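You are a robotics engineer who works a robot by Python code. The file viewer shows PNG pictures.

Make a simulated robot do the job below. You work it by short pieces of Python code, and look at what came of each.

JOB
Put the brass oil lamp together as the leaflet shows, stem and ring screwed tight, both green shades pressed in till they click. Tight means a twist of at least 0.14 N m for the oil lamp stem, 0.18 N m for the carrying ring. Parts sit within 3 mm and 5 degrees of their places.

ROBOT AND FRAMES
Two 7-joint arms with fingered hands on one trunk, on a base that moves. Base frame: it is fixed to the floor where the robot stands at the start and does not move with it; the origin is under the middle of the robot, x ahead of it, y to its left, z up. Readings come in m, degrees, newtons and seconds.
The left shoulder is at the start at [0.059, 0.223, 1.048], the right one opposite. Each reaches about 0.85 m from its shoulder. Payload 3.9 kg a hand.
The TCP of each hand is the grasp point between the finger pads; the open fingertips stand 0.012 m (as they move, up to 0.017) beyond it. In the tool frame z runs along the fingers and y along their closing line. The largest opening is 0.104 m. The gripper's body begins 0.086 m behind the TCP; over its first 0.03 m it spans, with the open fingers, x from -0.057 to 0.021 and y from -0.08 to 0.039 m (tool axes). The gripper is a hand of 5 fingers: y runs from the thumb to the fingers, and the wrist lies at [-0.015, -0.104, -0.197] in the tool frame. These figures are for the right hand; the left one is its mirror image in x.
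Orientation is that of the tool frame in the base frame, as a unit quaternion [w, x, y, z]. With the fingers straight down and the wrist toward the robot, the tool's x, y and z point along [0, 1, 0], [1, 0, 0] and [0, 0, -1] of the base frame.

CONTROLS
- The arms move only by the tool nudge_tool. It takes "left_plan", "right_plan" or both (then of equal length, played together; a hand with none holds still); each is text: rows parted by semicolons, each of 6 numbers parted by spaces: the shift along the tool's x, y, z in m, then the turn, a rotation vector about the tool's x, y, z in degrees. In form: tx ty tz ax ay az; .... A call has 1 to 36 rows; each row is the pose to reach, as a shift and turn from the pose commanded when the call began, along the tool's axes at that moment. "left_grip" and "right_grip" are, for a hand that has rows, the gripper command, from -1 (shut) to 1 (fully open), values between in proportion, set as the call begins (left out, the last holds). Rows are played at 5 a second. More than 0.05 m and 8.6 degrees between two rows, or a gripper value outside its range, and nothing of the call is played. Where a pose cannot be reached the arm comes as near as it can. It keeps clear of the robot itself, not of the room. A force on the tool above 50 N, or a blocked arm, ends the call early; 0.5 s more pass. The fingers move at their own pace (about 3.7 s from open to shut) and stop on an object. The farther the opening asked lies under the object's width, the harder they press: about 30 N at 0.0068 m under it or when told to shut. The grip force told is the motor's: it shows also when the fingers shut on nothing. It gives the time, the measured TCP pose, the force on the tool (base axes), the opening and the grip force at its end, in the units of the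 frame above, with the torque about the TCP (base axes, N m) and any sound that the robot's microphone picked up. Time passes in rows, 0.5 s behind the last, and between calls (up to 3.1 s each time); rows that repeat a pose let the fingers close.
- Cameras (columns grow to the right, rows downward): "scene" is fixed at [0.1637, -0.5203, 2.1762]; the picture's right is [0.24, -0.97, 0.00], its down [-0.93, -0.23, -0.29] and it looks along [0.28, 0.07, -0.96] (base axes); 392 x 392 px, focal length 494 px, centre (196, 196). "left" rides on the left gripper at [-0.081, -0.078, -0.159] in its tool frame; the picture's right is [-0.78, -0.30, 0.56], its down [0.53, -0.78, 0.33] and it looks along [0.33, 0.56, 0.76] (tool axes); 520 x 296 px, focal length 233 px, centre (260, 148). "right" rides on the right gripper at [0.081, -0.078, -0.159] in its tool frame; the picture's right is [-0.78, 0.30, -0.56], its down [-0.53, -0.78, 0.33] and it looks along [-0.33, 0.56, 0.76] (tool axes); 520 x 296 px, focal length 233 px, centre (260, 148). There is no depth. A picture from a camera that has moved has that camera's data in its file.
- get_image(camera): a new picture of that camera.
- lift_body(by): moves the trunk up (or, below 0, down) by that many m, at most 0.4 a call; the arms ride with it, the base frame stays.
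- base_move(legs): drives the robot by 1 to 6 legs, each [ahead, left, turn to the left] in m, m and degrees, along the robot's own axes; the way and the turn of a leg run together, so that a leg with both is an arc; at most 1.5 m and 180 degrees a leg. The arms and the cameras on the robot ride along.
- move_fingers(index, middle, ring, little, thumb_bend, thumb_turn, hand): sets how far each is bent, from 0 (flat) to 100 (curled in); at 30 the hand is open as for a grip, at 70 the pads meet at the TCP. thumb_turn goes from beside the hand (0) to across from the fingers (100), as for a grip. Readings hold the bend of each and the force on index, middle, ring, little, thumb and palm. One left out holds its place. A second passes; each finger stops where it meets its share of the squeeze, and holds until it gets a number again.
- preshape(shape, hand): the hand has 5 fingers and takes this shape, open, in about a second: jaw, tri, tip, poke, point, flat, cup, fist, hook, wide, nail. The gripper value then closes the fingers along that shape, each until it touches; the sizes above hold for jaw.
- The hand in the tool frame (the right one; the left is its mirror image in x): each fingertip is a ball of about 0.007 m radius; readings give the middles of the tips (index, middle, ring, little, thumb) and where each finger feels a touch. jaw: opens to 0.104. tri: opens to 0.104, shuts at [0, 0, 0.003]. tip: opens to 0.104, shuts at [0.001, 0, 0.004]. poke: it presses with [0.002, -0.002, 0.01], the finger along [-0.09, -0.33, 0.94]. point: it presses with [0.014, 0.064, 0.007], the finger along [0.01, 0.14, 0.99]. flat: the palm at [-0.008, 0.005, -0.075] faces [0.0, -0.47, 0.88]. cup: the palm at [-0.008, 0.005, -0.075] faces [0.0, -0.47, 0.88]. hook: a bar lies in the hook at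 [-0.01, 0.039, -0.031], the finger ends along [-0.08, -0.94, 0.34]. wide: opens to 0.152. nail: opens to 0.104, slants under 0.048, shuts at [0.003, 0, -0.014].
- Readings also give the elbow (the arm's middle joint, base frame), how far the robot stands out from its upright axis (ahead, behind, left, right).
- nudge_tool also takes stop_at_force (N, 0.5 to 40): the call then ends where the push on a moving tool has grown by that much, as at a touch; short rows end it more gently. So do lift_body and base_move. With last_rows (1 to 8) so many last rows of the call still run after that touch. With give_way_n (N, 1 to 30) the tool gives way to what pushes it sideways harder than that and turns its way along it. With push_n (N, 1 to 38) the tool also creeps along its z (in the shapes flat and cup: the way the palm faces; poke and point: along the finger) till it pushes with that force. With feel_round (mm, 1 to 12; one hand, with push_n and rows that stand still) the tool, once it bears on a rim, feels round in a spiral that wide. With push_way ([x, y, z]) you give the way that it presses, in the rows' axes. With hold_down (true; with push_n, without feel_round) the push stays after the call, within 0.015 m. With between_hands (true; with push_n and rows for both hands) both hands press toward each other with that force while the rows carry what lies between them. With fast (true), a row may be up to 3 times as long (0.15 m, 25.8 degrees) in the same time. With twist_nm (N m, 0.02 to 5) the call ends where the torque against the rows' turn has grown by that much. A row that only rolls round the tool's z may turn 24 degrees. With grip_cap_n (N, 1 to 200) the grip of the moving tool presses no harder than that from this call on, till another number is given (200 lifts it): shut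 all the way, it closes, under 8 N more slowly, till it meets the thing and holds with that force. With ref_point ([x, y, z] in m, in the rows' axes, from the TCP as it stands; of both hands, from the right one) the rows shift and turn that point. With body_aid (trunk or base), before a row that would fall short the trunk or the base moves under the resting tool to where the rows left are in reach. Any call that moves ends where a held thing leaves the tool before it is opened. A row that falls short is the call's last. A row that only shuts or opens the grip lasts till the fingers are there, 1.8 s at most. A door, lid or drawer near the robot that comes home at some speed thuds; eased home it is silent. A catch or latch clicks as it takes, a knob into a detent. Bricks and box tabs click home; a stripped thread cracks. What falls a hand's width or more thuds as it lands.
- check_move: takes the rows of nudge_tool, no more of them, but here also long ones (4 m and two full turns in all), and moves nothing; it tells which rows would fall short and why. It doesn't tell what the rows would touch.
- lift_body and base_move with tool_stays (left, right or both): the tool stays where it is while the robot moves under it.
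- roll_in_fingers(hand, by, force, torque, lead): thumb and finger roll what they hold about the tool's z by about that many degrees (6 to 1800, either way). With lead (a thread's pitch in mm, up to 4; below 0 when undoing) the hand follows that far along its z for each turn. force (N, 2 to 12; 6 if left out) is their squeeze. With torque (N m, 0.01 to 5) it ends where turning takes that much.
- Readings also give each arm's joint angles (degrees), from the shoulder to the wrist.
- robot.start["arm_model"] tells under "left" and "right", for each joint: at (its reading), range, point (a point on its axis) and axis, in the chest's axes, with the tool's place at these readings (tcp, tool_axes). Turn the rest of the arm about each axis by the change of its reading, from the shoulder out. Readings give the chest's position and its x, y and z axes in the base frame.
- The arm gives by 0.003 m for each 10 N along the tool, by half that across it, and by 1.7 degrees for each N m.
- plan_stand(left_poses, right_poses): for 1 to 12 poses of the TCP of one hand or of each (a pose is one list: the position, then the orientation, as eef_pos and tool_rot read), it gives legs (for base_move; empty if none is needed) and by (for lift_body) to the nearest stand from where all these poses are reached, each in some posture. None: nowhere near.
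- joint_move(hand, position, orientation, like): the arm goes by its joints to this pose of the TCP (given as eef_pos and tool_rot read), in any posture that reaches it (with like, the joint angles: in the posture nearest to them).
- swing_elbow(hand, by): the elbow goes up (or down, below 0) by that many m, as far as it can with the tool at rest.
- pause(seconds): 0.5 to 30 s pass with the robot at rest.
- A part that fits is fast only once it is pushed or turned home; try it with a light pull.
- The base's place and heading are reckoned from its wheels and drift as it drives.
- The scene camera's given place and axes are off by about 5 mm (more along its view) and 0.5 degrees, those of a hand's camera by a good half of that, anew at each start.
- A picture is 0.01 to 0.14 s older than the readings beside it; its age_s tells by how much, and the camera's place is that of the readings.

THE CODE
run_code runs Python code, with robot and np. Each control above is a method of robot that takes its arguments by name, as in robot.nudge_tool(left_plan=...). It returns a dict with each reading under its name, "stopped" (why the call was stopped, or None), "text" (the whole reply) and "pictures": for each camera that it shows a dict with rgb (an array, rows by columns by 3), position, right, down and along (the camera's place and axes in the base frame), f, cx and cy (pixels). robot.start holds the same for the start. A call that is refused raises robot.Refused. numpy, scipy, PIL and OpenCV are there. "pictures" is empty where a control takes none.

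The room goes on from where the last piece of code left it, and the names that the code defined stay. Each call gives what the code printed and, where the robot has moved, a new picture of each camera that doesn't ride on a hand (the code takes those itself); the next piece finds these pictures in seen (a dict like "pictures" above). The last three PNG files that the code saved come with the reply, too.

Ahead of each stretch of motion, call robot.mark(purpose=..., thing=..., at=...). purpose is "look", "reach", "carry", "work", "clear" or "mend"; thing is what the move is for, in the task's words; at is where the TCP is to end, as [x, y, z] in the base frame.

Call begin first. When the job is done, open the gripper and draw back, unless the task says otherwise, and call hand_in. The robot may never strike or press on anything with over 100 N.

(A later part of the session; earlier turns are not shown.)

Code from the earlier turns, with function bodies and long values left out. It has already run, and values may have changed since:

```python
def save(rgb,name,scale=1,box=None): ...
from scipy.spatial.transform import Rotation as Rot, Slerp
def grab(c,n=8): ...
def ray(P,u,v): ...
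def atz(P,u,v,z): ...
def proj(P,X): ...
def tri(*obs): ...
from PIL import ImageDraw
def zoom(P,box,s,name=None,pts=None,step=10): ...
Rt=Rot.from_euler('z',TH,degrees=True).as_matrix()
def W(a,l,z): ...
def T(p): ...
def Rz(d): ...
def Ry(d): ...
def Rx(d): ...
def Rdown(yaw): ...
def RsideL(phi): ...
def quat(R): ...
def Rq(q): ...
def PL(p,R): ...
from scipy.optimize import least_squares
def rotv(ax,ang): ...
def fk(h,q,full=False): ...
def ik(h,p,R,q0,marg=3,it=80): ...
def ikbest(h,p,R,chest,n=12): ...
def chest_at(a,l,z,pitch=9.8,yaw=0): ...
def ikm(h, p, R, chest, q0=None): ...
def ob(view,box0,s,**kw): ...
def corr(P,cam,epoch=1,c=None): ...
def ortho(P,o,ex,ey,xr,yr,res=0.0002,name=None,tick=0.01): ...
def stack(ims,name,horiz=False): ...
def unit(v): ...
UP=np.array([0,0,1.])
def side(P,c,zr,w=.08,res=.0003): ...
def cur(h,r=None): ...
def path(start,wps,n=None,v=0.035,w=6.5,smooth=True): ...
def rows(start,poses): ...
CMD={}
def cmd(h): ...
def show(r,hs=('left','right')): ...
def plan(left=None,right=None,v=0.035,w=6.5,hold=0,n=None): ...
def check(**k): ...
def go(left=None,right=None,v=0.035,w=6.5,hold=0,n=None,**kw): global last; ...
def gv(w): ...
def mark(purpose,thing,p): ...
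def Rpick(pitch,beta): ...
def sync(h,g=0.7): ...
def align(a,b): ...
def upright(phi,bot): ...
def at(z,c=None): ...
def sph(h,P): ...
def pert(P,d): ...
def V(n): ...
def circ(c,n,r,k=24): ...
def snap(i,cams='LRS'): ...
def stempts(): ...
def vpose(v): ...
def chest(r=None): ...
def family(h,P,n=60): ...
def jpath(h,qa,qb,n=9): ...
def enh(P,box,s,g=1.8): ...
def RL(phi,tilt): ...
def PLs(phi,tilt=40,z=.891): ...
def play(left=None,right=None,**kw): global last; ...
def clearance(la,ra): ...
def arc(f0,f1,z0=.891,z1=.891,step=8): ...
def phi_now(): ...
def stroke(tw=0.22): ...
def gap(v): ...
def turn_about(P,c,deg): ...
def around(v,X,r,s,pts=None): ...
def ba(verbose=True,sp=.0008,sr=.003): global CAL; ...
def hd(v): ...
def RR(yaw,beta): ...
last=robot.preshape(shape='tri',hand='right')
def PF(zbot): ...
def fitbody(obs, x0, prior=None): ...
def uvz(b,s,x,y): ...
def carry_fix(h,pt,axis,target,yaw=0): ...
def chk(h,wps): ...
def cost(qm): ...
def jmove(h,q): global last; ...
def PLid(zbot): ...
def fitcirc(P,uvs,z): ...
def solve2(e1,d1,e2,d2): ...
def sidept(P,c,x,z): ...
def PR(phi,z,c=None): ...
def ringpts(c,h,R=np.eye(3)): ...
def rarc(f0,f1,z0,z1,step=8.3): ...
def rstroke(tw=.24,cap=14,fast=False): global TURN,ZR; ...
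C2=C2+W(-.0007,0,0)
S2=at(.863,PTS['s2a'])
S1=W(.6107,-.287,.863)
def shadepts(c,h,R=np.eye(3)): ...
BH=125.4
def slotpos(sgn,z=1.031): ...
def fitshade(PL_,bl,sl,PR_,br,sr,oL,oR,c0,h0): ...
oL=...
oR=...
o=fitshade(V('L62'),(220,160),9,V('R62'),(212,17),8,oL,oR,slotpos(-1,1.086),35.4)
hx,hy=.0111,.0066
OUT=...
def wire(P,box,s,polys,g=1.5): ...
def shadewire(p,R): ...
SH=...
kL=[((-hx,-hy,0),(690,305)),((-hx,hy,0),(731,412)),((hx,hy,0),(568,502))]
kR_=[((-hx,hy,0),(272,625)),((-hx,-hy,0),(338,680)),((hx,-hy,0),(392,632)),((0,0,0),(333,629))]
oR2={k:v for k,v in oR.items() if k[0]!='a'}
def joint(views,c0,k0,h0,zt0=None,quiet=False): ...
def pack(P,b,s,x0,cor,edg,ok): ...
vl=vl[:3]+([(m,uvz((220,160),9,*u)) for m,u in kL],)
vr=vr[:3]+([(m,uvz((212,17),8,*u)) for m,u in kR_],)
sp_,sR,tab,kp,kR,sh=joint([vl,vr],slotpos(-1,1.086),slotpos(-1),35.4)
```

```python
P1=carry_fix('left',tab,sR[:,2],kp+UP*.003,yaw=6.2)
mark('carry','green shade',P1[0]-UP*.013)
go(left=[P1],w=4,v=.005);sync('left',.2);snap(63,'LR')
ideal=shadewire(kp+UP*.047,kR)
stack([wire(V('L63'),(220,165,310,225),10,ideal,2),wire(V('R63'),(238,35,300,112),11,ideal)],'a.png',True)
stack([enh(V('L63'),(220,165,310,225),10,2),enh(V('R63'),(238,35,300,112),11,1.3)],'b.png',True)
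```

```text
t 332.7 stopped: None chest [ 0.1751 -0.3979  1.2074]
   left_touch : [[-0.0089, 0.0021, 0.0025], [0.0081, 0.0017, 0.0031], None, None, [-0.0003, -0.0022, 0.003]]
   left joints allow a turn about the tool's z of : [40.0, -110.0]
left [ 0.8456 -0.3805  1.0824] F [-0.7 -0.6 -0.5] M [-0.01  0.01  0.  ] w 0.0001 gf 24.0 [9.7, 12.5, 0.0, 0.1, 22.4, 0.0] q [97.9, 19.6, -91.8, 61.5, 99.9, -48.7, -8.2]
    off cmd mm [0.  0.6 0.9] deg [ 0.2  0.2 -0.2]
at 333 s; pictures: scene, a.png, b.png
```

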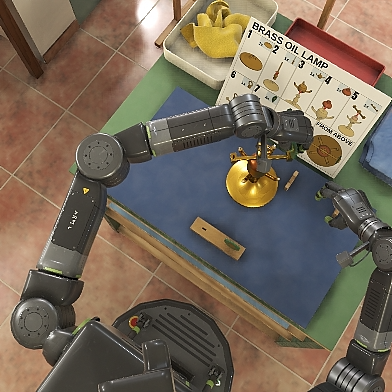

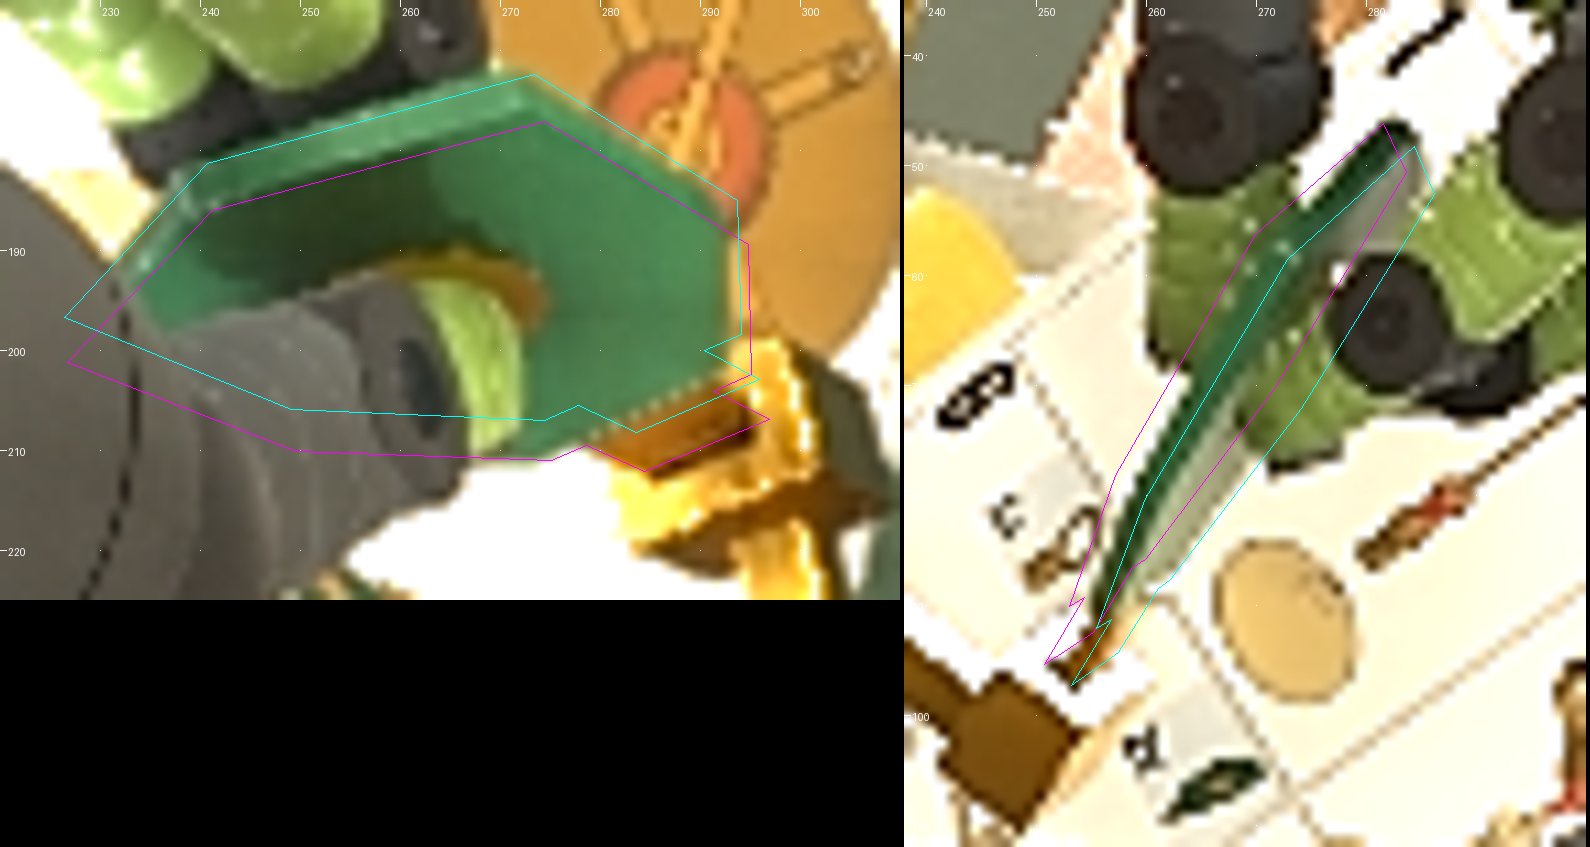

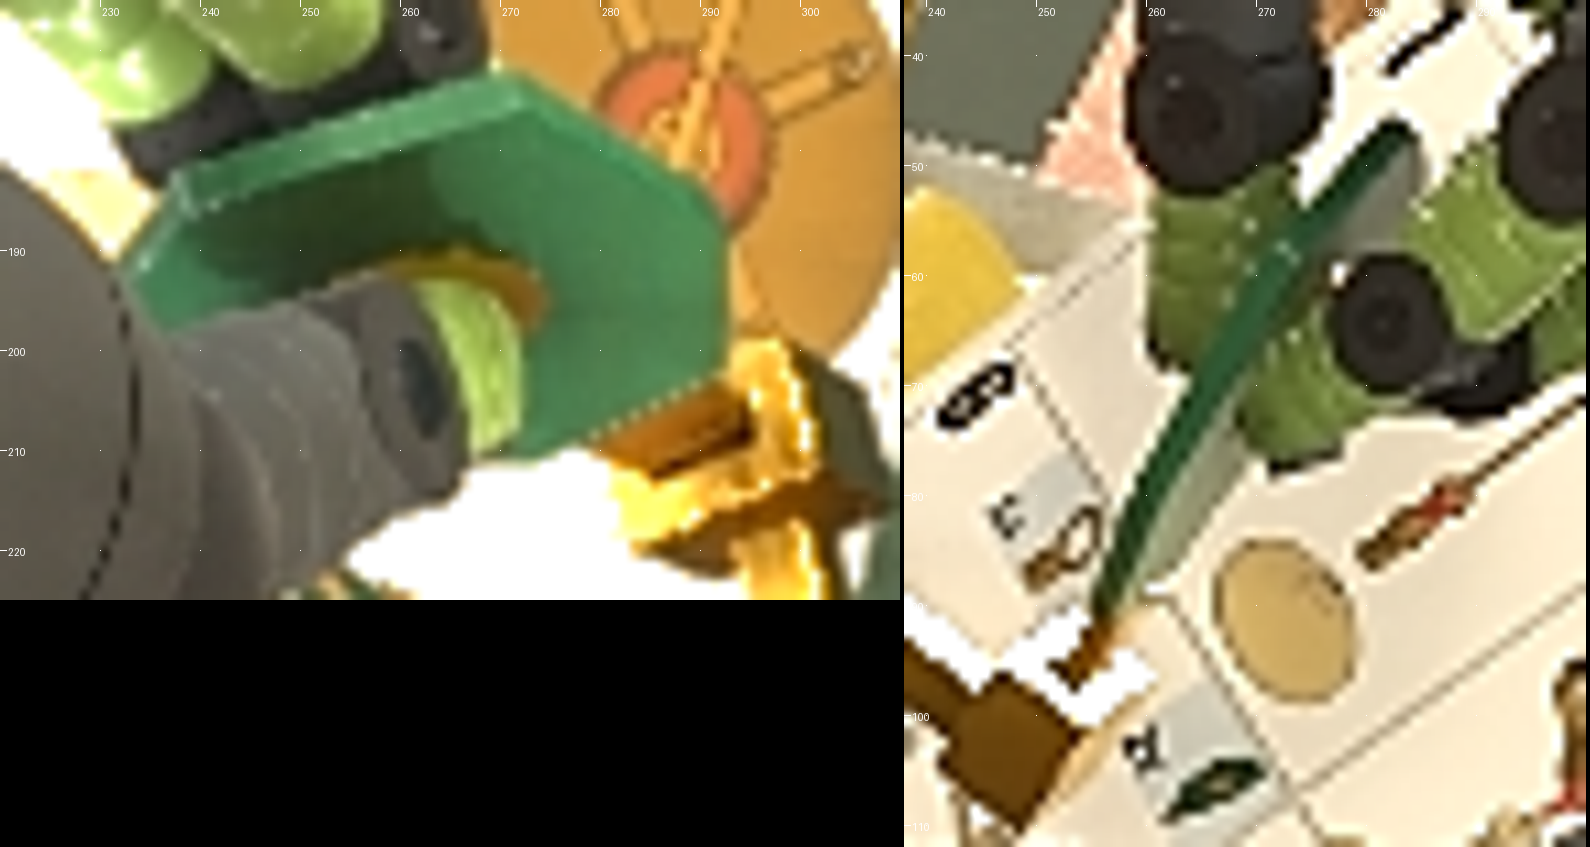

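```python
vl=pack(V('L63'),(220,165),10,0,{'t-':(510,69),'t+':(518,112),'a-':(176,174),'a+':(190,213),'B+':(528,461),'k+':(745,405),'K+':(625,467)},{'a-t-':[(240,147),(360,111),(450,84)],'a+t+':[(300,178),(420,142)],'t-m-':[(570,105),(690,180)],'m+b+':[(729,280),(729,345)],'b+B+':[(700,379),(600,432)],'a-T-':[(150,215),(125,255)]},
 [((-hx,hy,0),(817,472)),((hx,hy,0),(630,549)),((-hx,-hy,0),(777,338))])
vr=pack(V('R63'),(238,35),11,904,{'a+':(1388,118),'a-':(1414,137),'t-':(1296,262)},{'a+t+':[(1310,203),(1360,146)],'t+m+':[(1185,390),(1150,450)],'m+b+':[(1115,530),(1098,590)],'t-m-':[(1215,400),(1175,462)],'B-M-':[(1190,558),(1240,490)],'j+k+':[(1082,637)],'j-k-':[(1108,645)]},
 [((-hx,-hy,0),(1087,728)),((hx,-hy,0),(1157,677)),((-hx,hy,0),(1003,670))])
sp_,sR,tab,kp,kR,sh=joint([vl,vr],slotpos(-1,1.08),slotpos(-1),35.4,zt0=-.044)
def sockwire(kp,kR): return [('lime',[kp+kR@[a*x,b*y,0] for a,b in((1,1),(1,-1),(-1,-1),(-1,1),(1,1))]) for x,y in((hx,hy),(.0073,.0023))]
stack([wire(V('L63'),(220,165,310,225),10,shadewire(sp_,sR)+sockwire(kp,kR),1.2),wire(V('R63'),(238,35,300,112),11,shadewire(sp_+sh,sR)+sockwire(kp+sh,kR),1)],'a.png',True)
```

```text
heading 38.1 socket 35.6 [ 0.847  -0.3802  1.0313] lean (len,thick) [-0.2  0.9] sd [0.5 0.3 0.4] tab off mm [-0.6 -1.1  3.8] zt -0.0439 shift [ 0.4  0.1 -0.5]
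{(0, 'a-'): [0.9, -0.5], (0, 'a-T-'): [0.3, 1.0], (0, (0.0111, 0.0066, 0)): [-1.4, -0.0], (1, 't-m-'): [-0.6, -1.0]}
at 333 s; pictures: a.png
```

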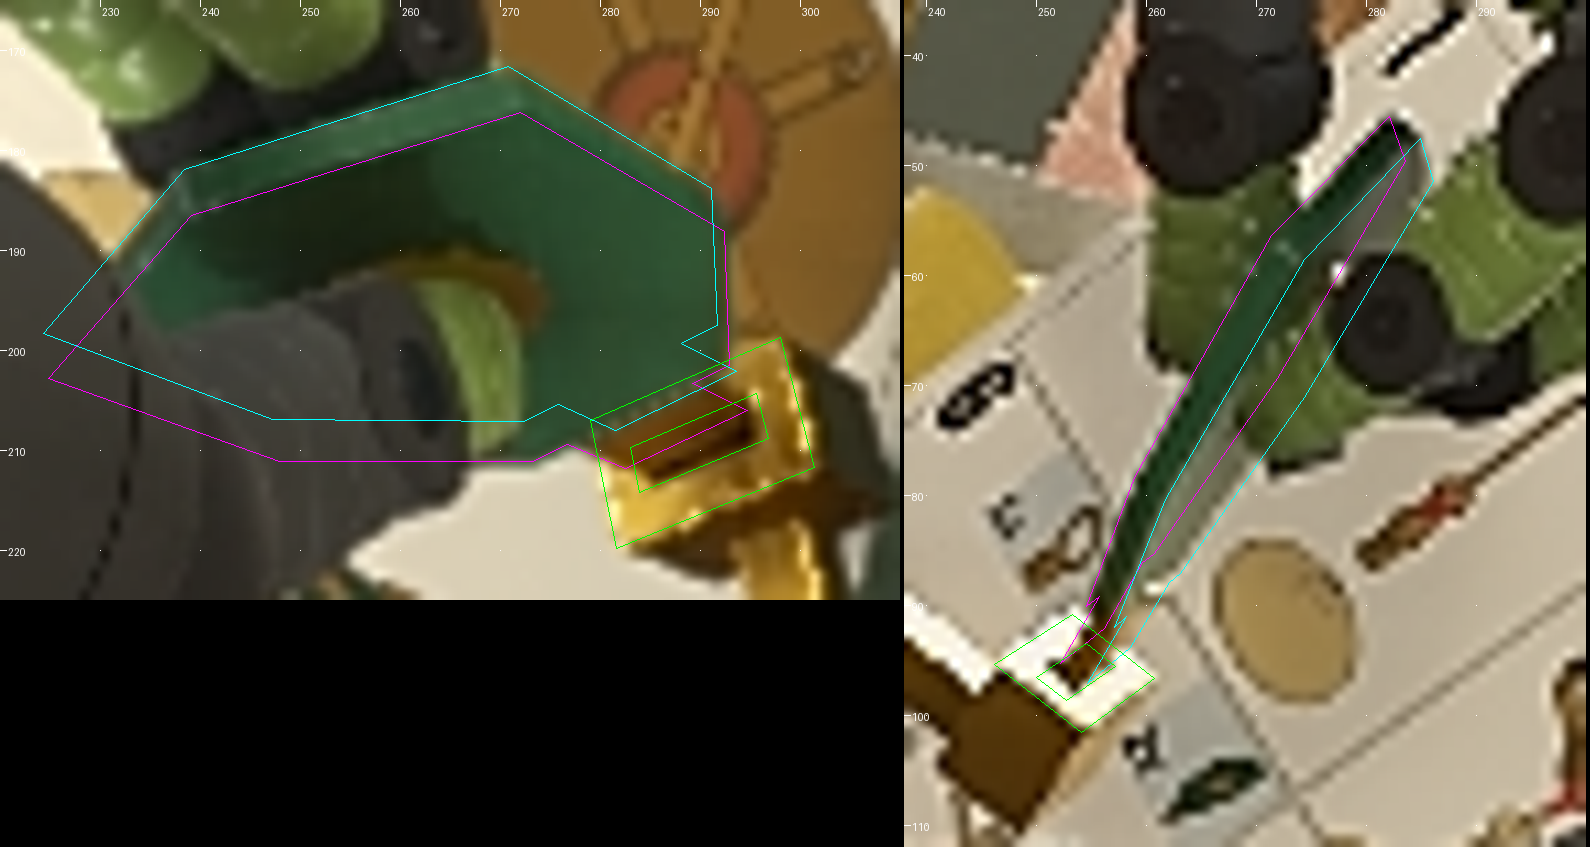

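```python
P1=carry_fix('left',tab,sR[:,2],kp+UP*.002+kR@np.array([-.0002,-.0001,0]),yaw=-2.0);p1,R=P1;Zslot=p1[2]-.002
play(left=[P1,P1]+[(p1-UP*x,R) for x in np.arange(.001,.0131,.001)],stop_at_force=5)
print('depth mm',(Zslot-cur('left')[0][2])*1000)
snap(64,'LR')
stack([enh(V('L64'),(220,165,310,225),10,1.4),enh(V('R64'),(238,35,300,112),11,1.1)],'b.png',True)
```

```text
t 336.1 stopped: None chest [ 0.1757 -0.4     1.2069]
   left_touch : [[-0.0095, 0.0024, 0.0029], [0.0079, 0.0035, 0.0025], None, None, [-0.0025, -0.0012, 0.0028]]
   left joints allow a turn about the tool's z of : [30.0, -120.0]
   heard : snap
left [ 0.8466 -0.3789  1.0694] F [-0.5  1.3  2.9] M [ 0.02 -0.02 -0.03] w 0.0002 gf 24.4 [9.7, 11.8, 0.0, 0.1, 22.6, 0.1] q [96.1, 18.9, -90.7, 59.6, 100.8, -49.5, -12.5]
    off cmd mm [0.7 1.5 2.6] deg [ 0.1 -0.1 -0.3]
depth mm 8.425991219016105
at 336 s; pictures: scene, b.png
```

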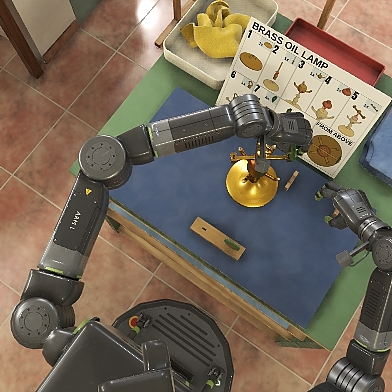

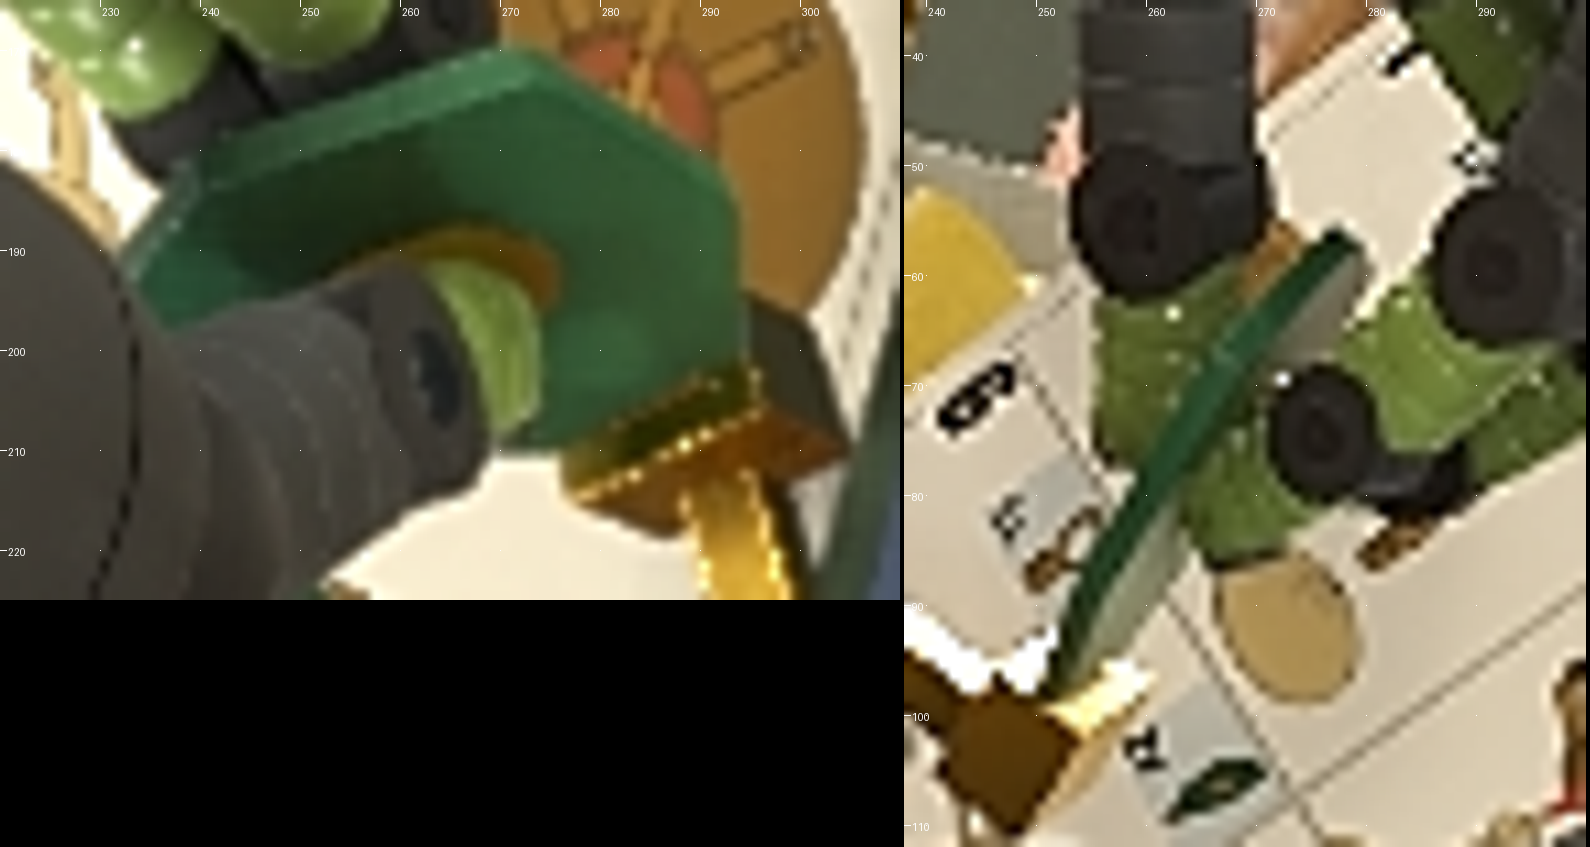

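```python
p,R=cmd('left')
mark('work','green shade',p)
play(left=[(p-UP*.0008,R)]+[(p-UP*.0016,R)]*3)
play(left=[(p+UP*x,R) for x in (0,.001,.002,.0024,.0024,.0024)])
snap(65,'LR')
stack([enh(V('L65'),(220,165,310,225),10,1.4),enh(V('R65'),(238,35,300,112),11,1.1)],'b.png',True)
```

```text
t 337.2 stopped: None chest [ 0.1754 -0.4004  1.2069]
   left_mean force : [0.77, 0.16, 5.53]
   left_touch : [[-0.0104, 0.0024, 0.0024], [0.009, 0.0031, 0.0029], None, None, [-0.001, -0.0021, 0.0034]]
   right_mean force : [0.32, -0.25, -0.28]
   left joints allow a turn about the tool's z of : [30.0, -120.0]
left [ 0.8464 -0.3791  1.0693] F [0.  1.3 5. ] M [ 0.01 -0.01 -0.01] w 0.0004 gf 23.8 [10.0, 12.6, 0.0, 0.0, 23.1, 0.0] q [96.0, 19.1, -90.6, 59.7, 100.8, -49.4, -12.5]
    off cmd mm [0.5 1.3 4.1] deg [-0.1 -0.1 -0.2]
t 338.5 stopped: None chest [ 0.1743 -0.3976  1.2077]
   left_mean force : [-0.44, 3.09, 4.97]
   left_touch : [[-0.0101, 0.0016, 0.003], [0.01, 0.0029, 0.0027], None, None, [-0.0013, -0.0019, 0.0027]]
   right_mean force : [-0.69, -0.09, -0.4]
   left joints allow a turn about the tool's z of : [30.0, -110.0]
left [ 0.8465 -0.3794  1.0692] F [-1.9  2.3  5.6] M [ 0.    0.02 -0.06] w 0.0005 gf 24.1 [9.5, 12.2, 0.1, 0.1, 24.5, 0.0] q [96.0, 18.9, -90.7, 59.7, 100.4, -49.2, -11.7]
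    off cmd mm [ 0.6  1.  -0. ] deg [-0.2 -0.3  0.2]
at 339 s; pictures: scene, b.png
```

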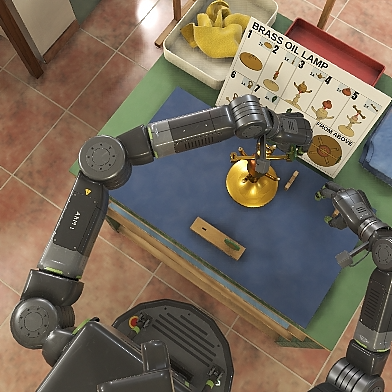

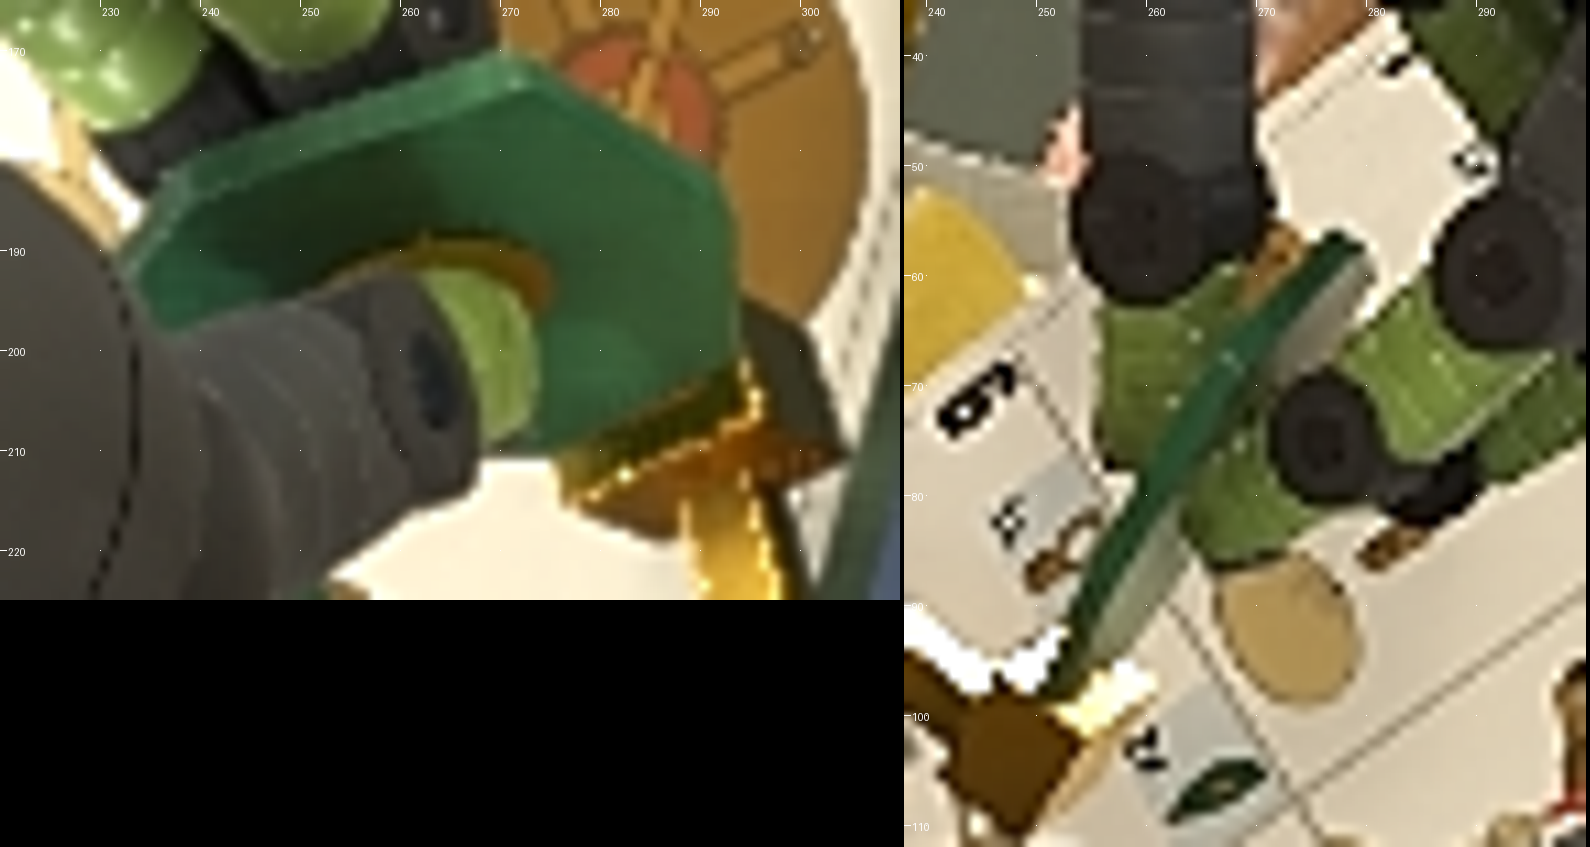

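```python
p,R=cmd('left');lat=W(0,.0005,0)
play(left=[(p+lat+UP*x,R) for x in (.0015,.003,.004,.0047,.0047,.0047)])
snap(66,'LR')
stack([enh(V('L66'),(220,165,310,225),10,1.4),enh(V('R66'),(238,35,300,112),11,1.1)],'b.png',True)
```

```text
t 340.4 stopped: None chest [ 0.1762 -0.3988  1.2083]
   left_mean force : [0.04, 0.52, -1.12]
   left_touch : [[-0.01, 0.0018, 0.0032], [0.0091, 0.0028, 0.0032], None, None, [-0.0015, -0.0014, 0.0029]]
   right_mean force : [0.07, 0.11, 0.04]
   left joints allow a turn about the tool's z of : [30.0, -110.0]
left [ 0.8466 -0.3805  1.0683] F [ 2.   1.3 -1.9] M [ 0.01 -0.01  0.03] w 0.0 gf 24.0 [11.2, 11.2, 0.1, 0.1, 22.8, 0.0] q [96.2, 19.1, -90.6, 60.1, 100.2, -49.7, -11.4]
    off cmd mm [ 0.7 -0.6 -5.6] deg [0.1 0.  0.2]
at 340 s; pictures: scene, b.png
```

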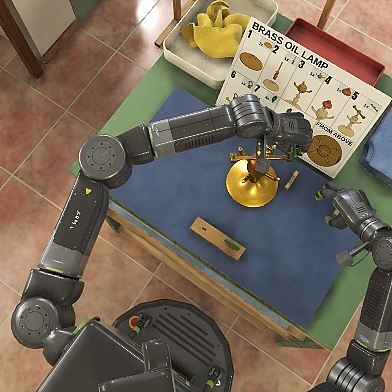

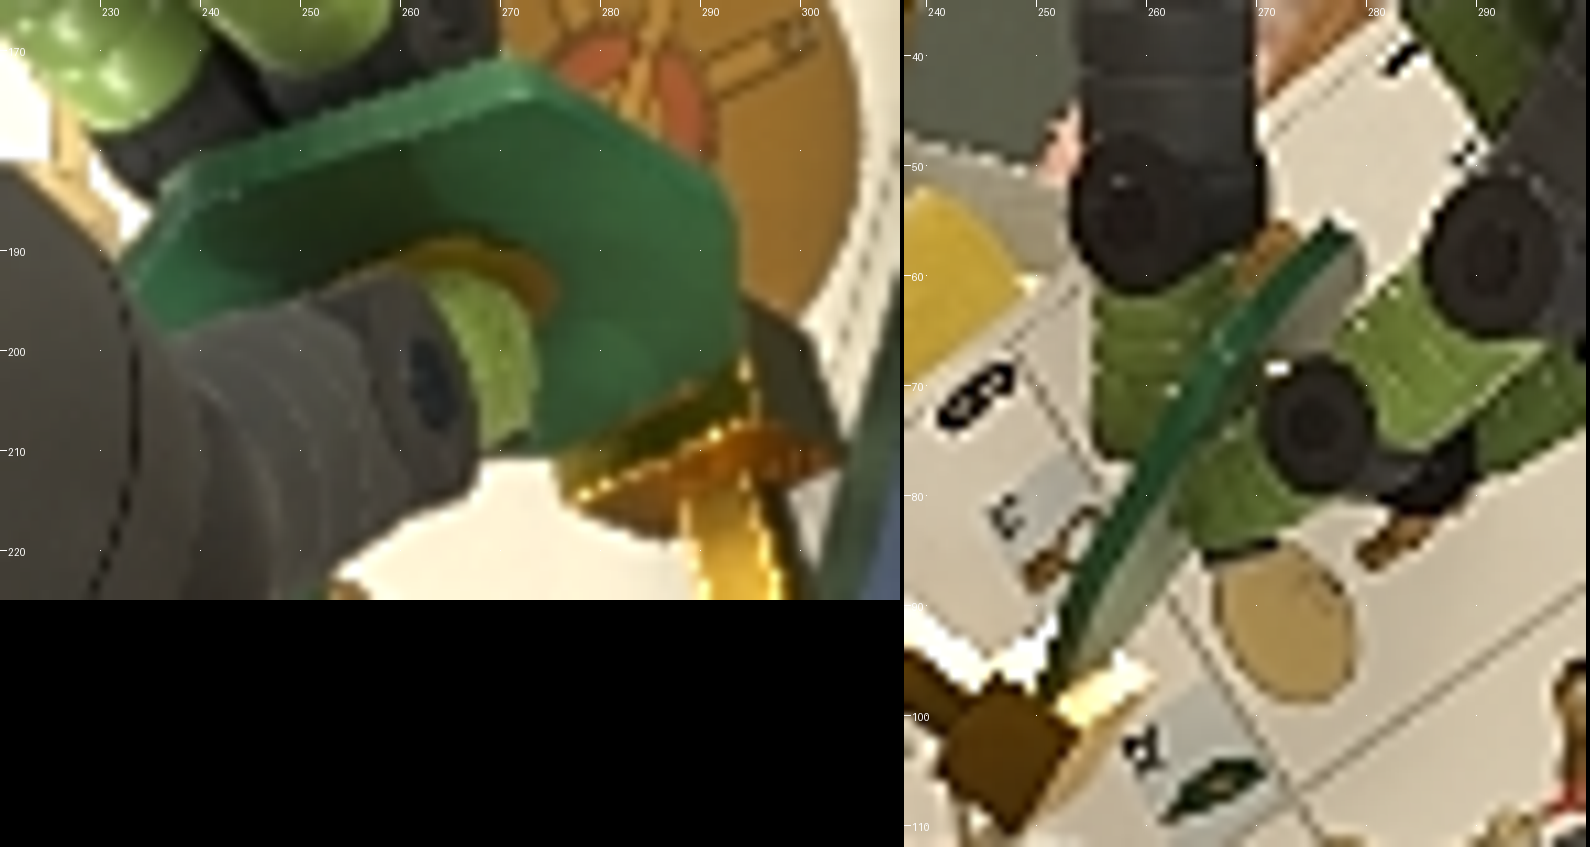

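```python
CMD.pop('left',None);p,R=cmd('left');P66=(p,R)
play(left=[(p+UP*x,R) for x in (.0007,.0014,.0014,.0014)])
snap(67,'LRS')
stack([enh(V('L67'),(220,165,310,225),10,1.4),enh(V('R67'),(238,35,300,112),11,1.1)],'b.png',True)
zoom(V('L67'),(240,140,460,296),6,'a.png')
```

```text
t 341.2 stopped: None chest [ 0.176  -0.3993  1.2082]
   left_mean force : [1.69, 0.81, -5.38]
   left_touch : [[-0.0096, 0.0022, 0.0023], [0.0089, 0.0027, 0.0022], None, None, [-0.0001, -0.0019, 0.0029]]
   right_mean force : [-0.17, 0.29, -0.34]
   left joints allow a turn about the tool's z of : [30.0, -110.0]
left [ 0.8465 -0.3804  1.0686] F [ 1.3  1.4 -6. ] M [-0.01  0.05  0.03] w 0.0 gf 24.1 [10.8, 10.8, 0.0, 0.0, 21.7, 0.0] q [96.3, 19.1, -90.6, 60.3, 100.2, -49.8, -11.2]
    off cmd mm [-0.   0.1 -1.1] deg [ 0.   0.2 -0. ]
at 341 s; pictures: scene, b.png, a.png
```

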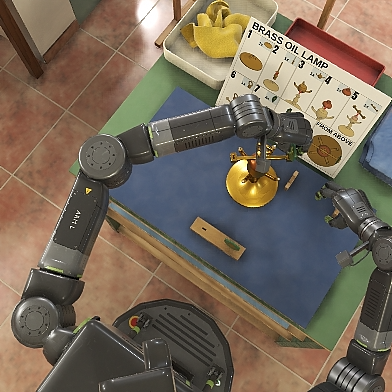

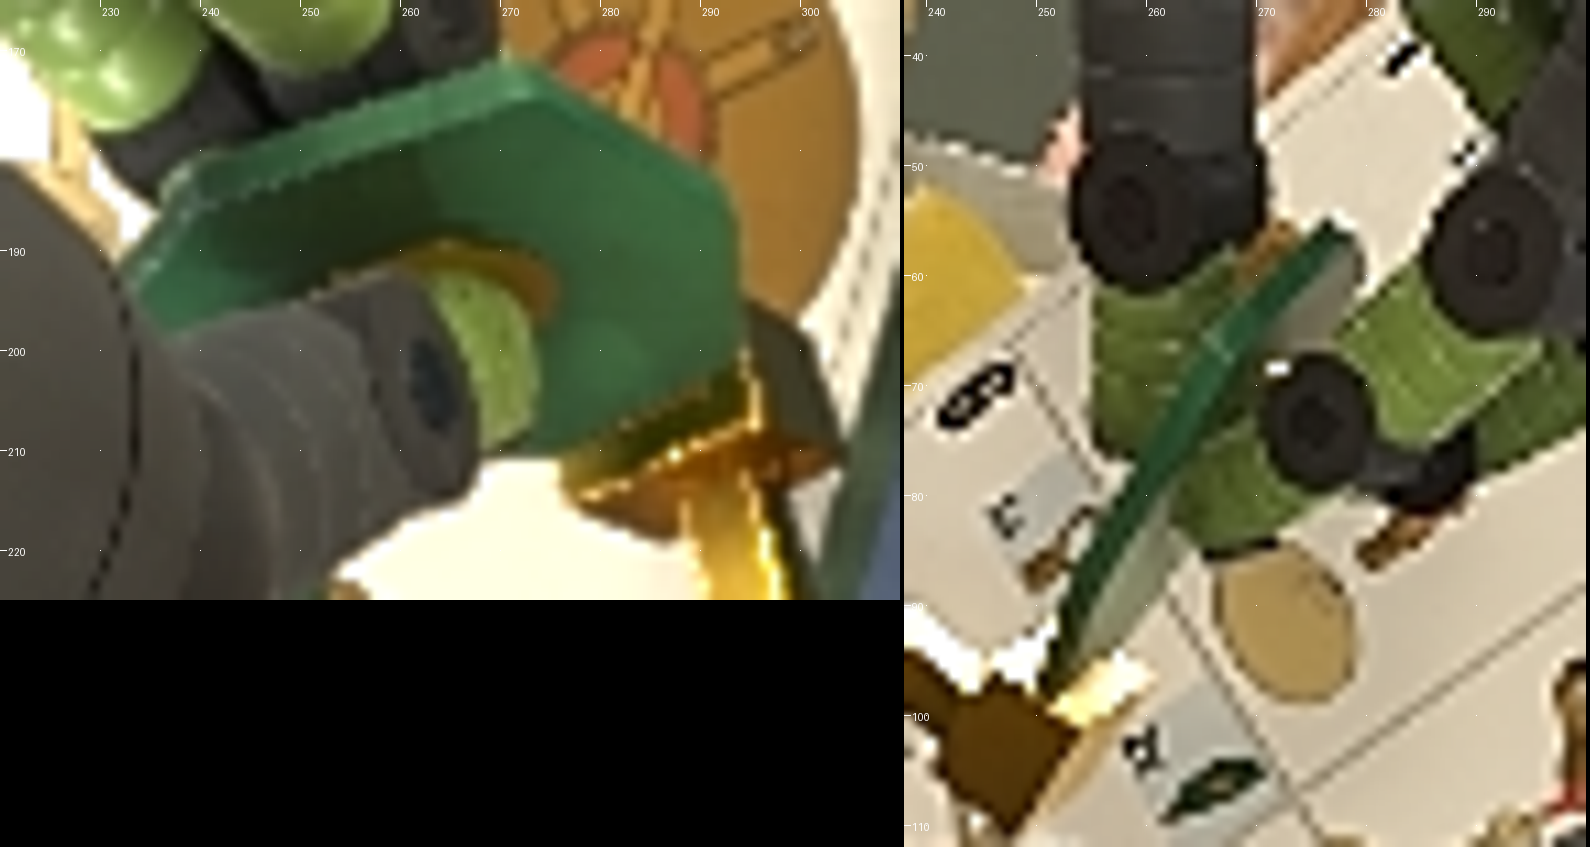

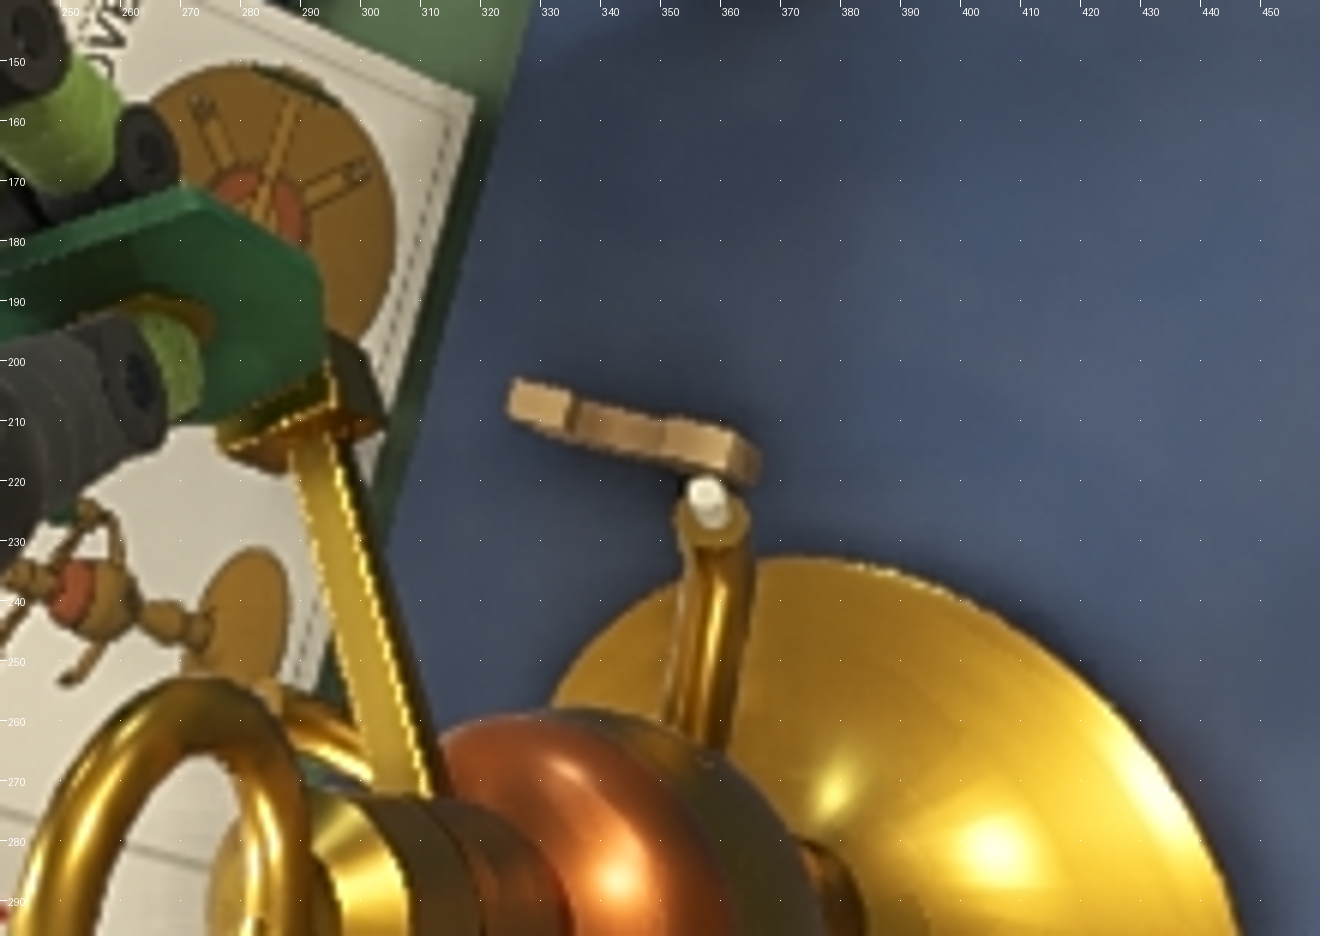

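```python
print(cur('left')); print(CMD)
print(BH,C2,S2)
```

```text
(array([ 0.6563, -0.6562,  1.0686]), array([[ 0.9447,  0.3227,  0.0582],
       [ 0.3273, -0.939 , -0.1057],
       [ 0.0206,  0.1189, -0.9927]]))
{'right': (array([ 0.5399, -0.7611,  1.0401]), array([[-0.5551,  0.8144,  0.1693],
       [ 0.8149,  0.4917,  0.3068],
       [ 0.1667,  0.3082, -0.9366]])), 'left': (array([ 0.6563, -0.6563,  1.0697]), array([[ 0.9446,  0.3225,  0.0605],
       [ 0.3274, -0.9388, -0.1073],
       [ 0.0222,  0.1212, -0.9924]]))}
125.4 [ 0.6374 -0.589   0.    ] [ 0.4365 -0.569   0.863 ]
at 341 s; pictures: none, as the robot has not moved
```

```python
snap(68,'LRS')
zoom(V('L68'),(0,0,520,296),2,'a.png',step=50)
zoom(V('R68'),(0,0,520,296),2,'b.png',step=50)
zoom(V('S68'),(0,0,392,392),3,'c.png',step=50)
print(last['text'][:1500])
```

```text
t: 341.2
left_eef_pos: [0.6563, -0.6562, 1.0686]
left_tool_rot: [0.057, 0.984, 0.165, 0.02]
left_contact_force: [1.7, 0.9, -6.0]
left_mean force: [1.69, 0.81, -5.38]
left_torque: [0.01, 0.05, 0.03]
left_gripper_width: 0.0
left_grasp_force: 24.1
left_shape: tri
left_bend: [70.0, 70.0, 100.0, 100.0, 70.0, 100.0]
left_finger forces: [10.8, 10.8, 0.0, 0.0, 21.7, 0.0]
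left_fingertips: [[-0.011, 0.0054, 0.0036], [0.0088, 0.0076, 0.0027], [0.0246, -0.0038, -0.0654], [0.0364, -0.0047, -0.0715], [-0.001, -0.0071, 0.0029]]
left_touch: [[-0.0096, 0.0022, 0.0023], [0.0089, 0.0027, 0.0022], -, -, [-0.0001, -0.0019, 0.0029]]
left_joint angles: [96.3, 19.1, -90.6, 60.3, 100.2, -49.8, -11.2]
left_elbow: [0.4628, -0.2732, 1.2336]
right_eef_pos: [0.5395, -0.7607, 1.0393]
right_tool_rot: [-0.001, 0.472, 0.864, 0.178]
right_contact_force: [-0.5, 0.0, 0.0]
right_mean force: [-0.17, 0.29, -0.34]
right_torque: [0.04, 0.0, 0.04]
right_gripper_width: 0.0424
right_grasp_force: 0.0
right_shape: tri
right_bend: [54.0, 54.0, 95.0, 96.0, 54.0, 100.0]
right_finger forces: [0.0, 0.1, 0.1, 0.1, 0.1, 0.1]
right_fingertips: [[0.0087, 0.0288, 0.0044], [-0.0086, 0.0285, 0.0044], [-0.0252, -0.0066, -0.0547], [-0.0362, -0.0083, -0.0618], [0.0006, -0.0297, 0.0034]]
right_joint angles: [56.0, 28.1, -29.2, 81.4, 79.1, -73.4, -22.0]
right_elbow: [0.158, -0.8836, 1.0538]
left joints allow a turn about the tool's z of: [30.0, -110.0]
trunk travel left (down, up): [-0.322, 0.069]
robot x, y, heading: [0.0425, -0.4406, -2
at 341 s; pictures: a.png, b.png, c.png
```

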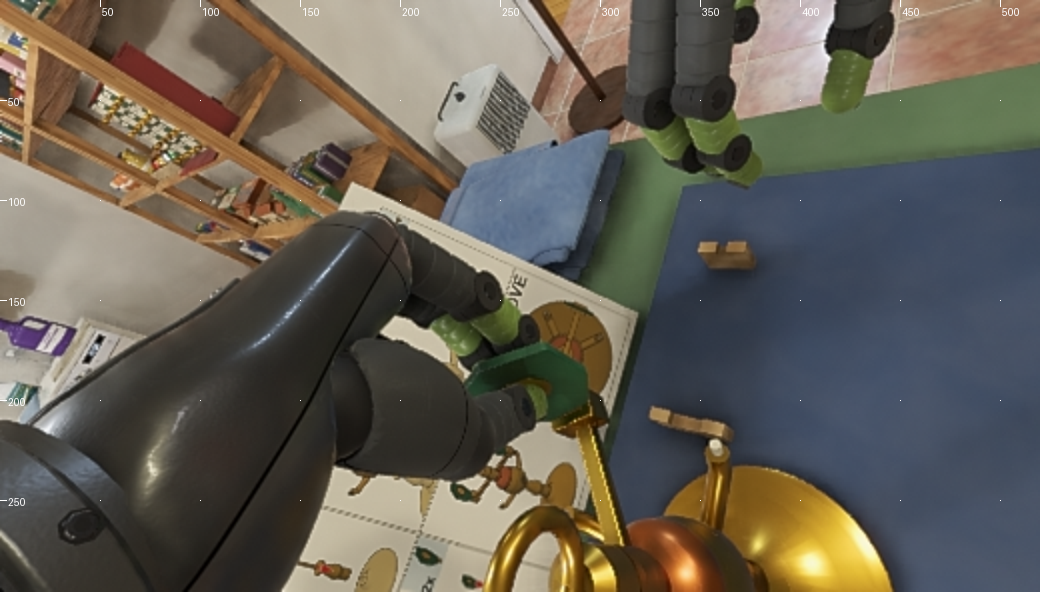

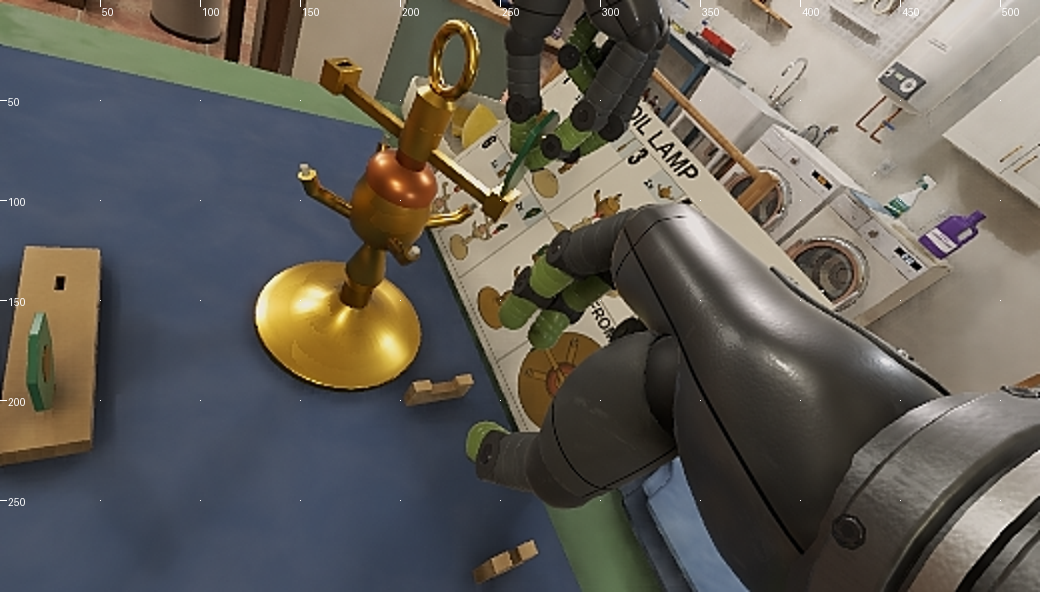

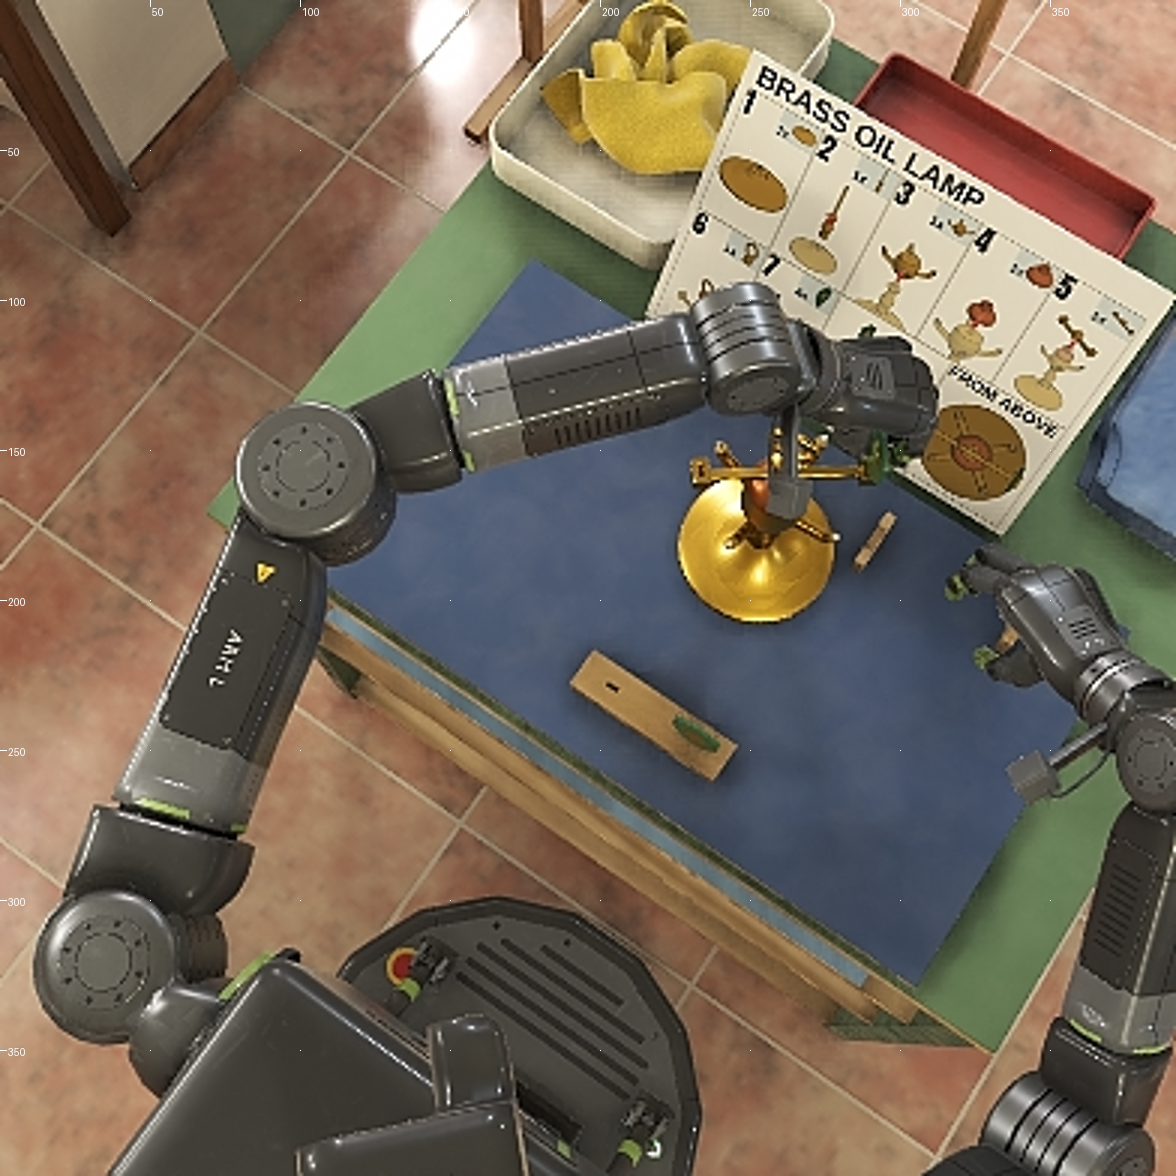

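```python
def wicks(h,z=.9795): return [at(z,C2)+.065*(Rt@Rz(h+90*k)@np.array([1,0,0.])) for k in range(4)]
pts=wicks(83)+[slotpos(1),slotpos(-1)]
zoom(V('R68'),(140,0,290,150),7,'a.png',pts=pts)
zoom(V('S68'),(220,130,310,210),12,'b.png',pts=pts)
```

```text
at 341 s; pictures: a.png, b.png
```

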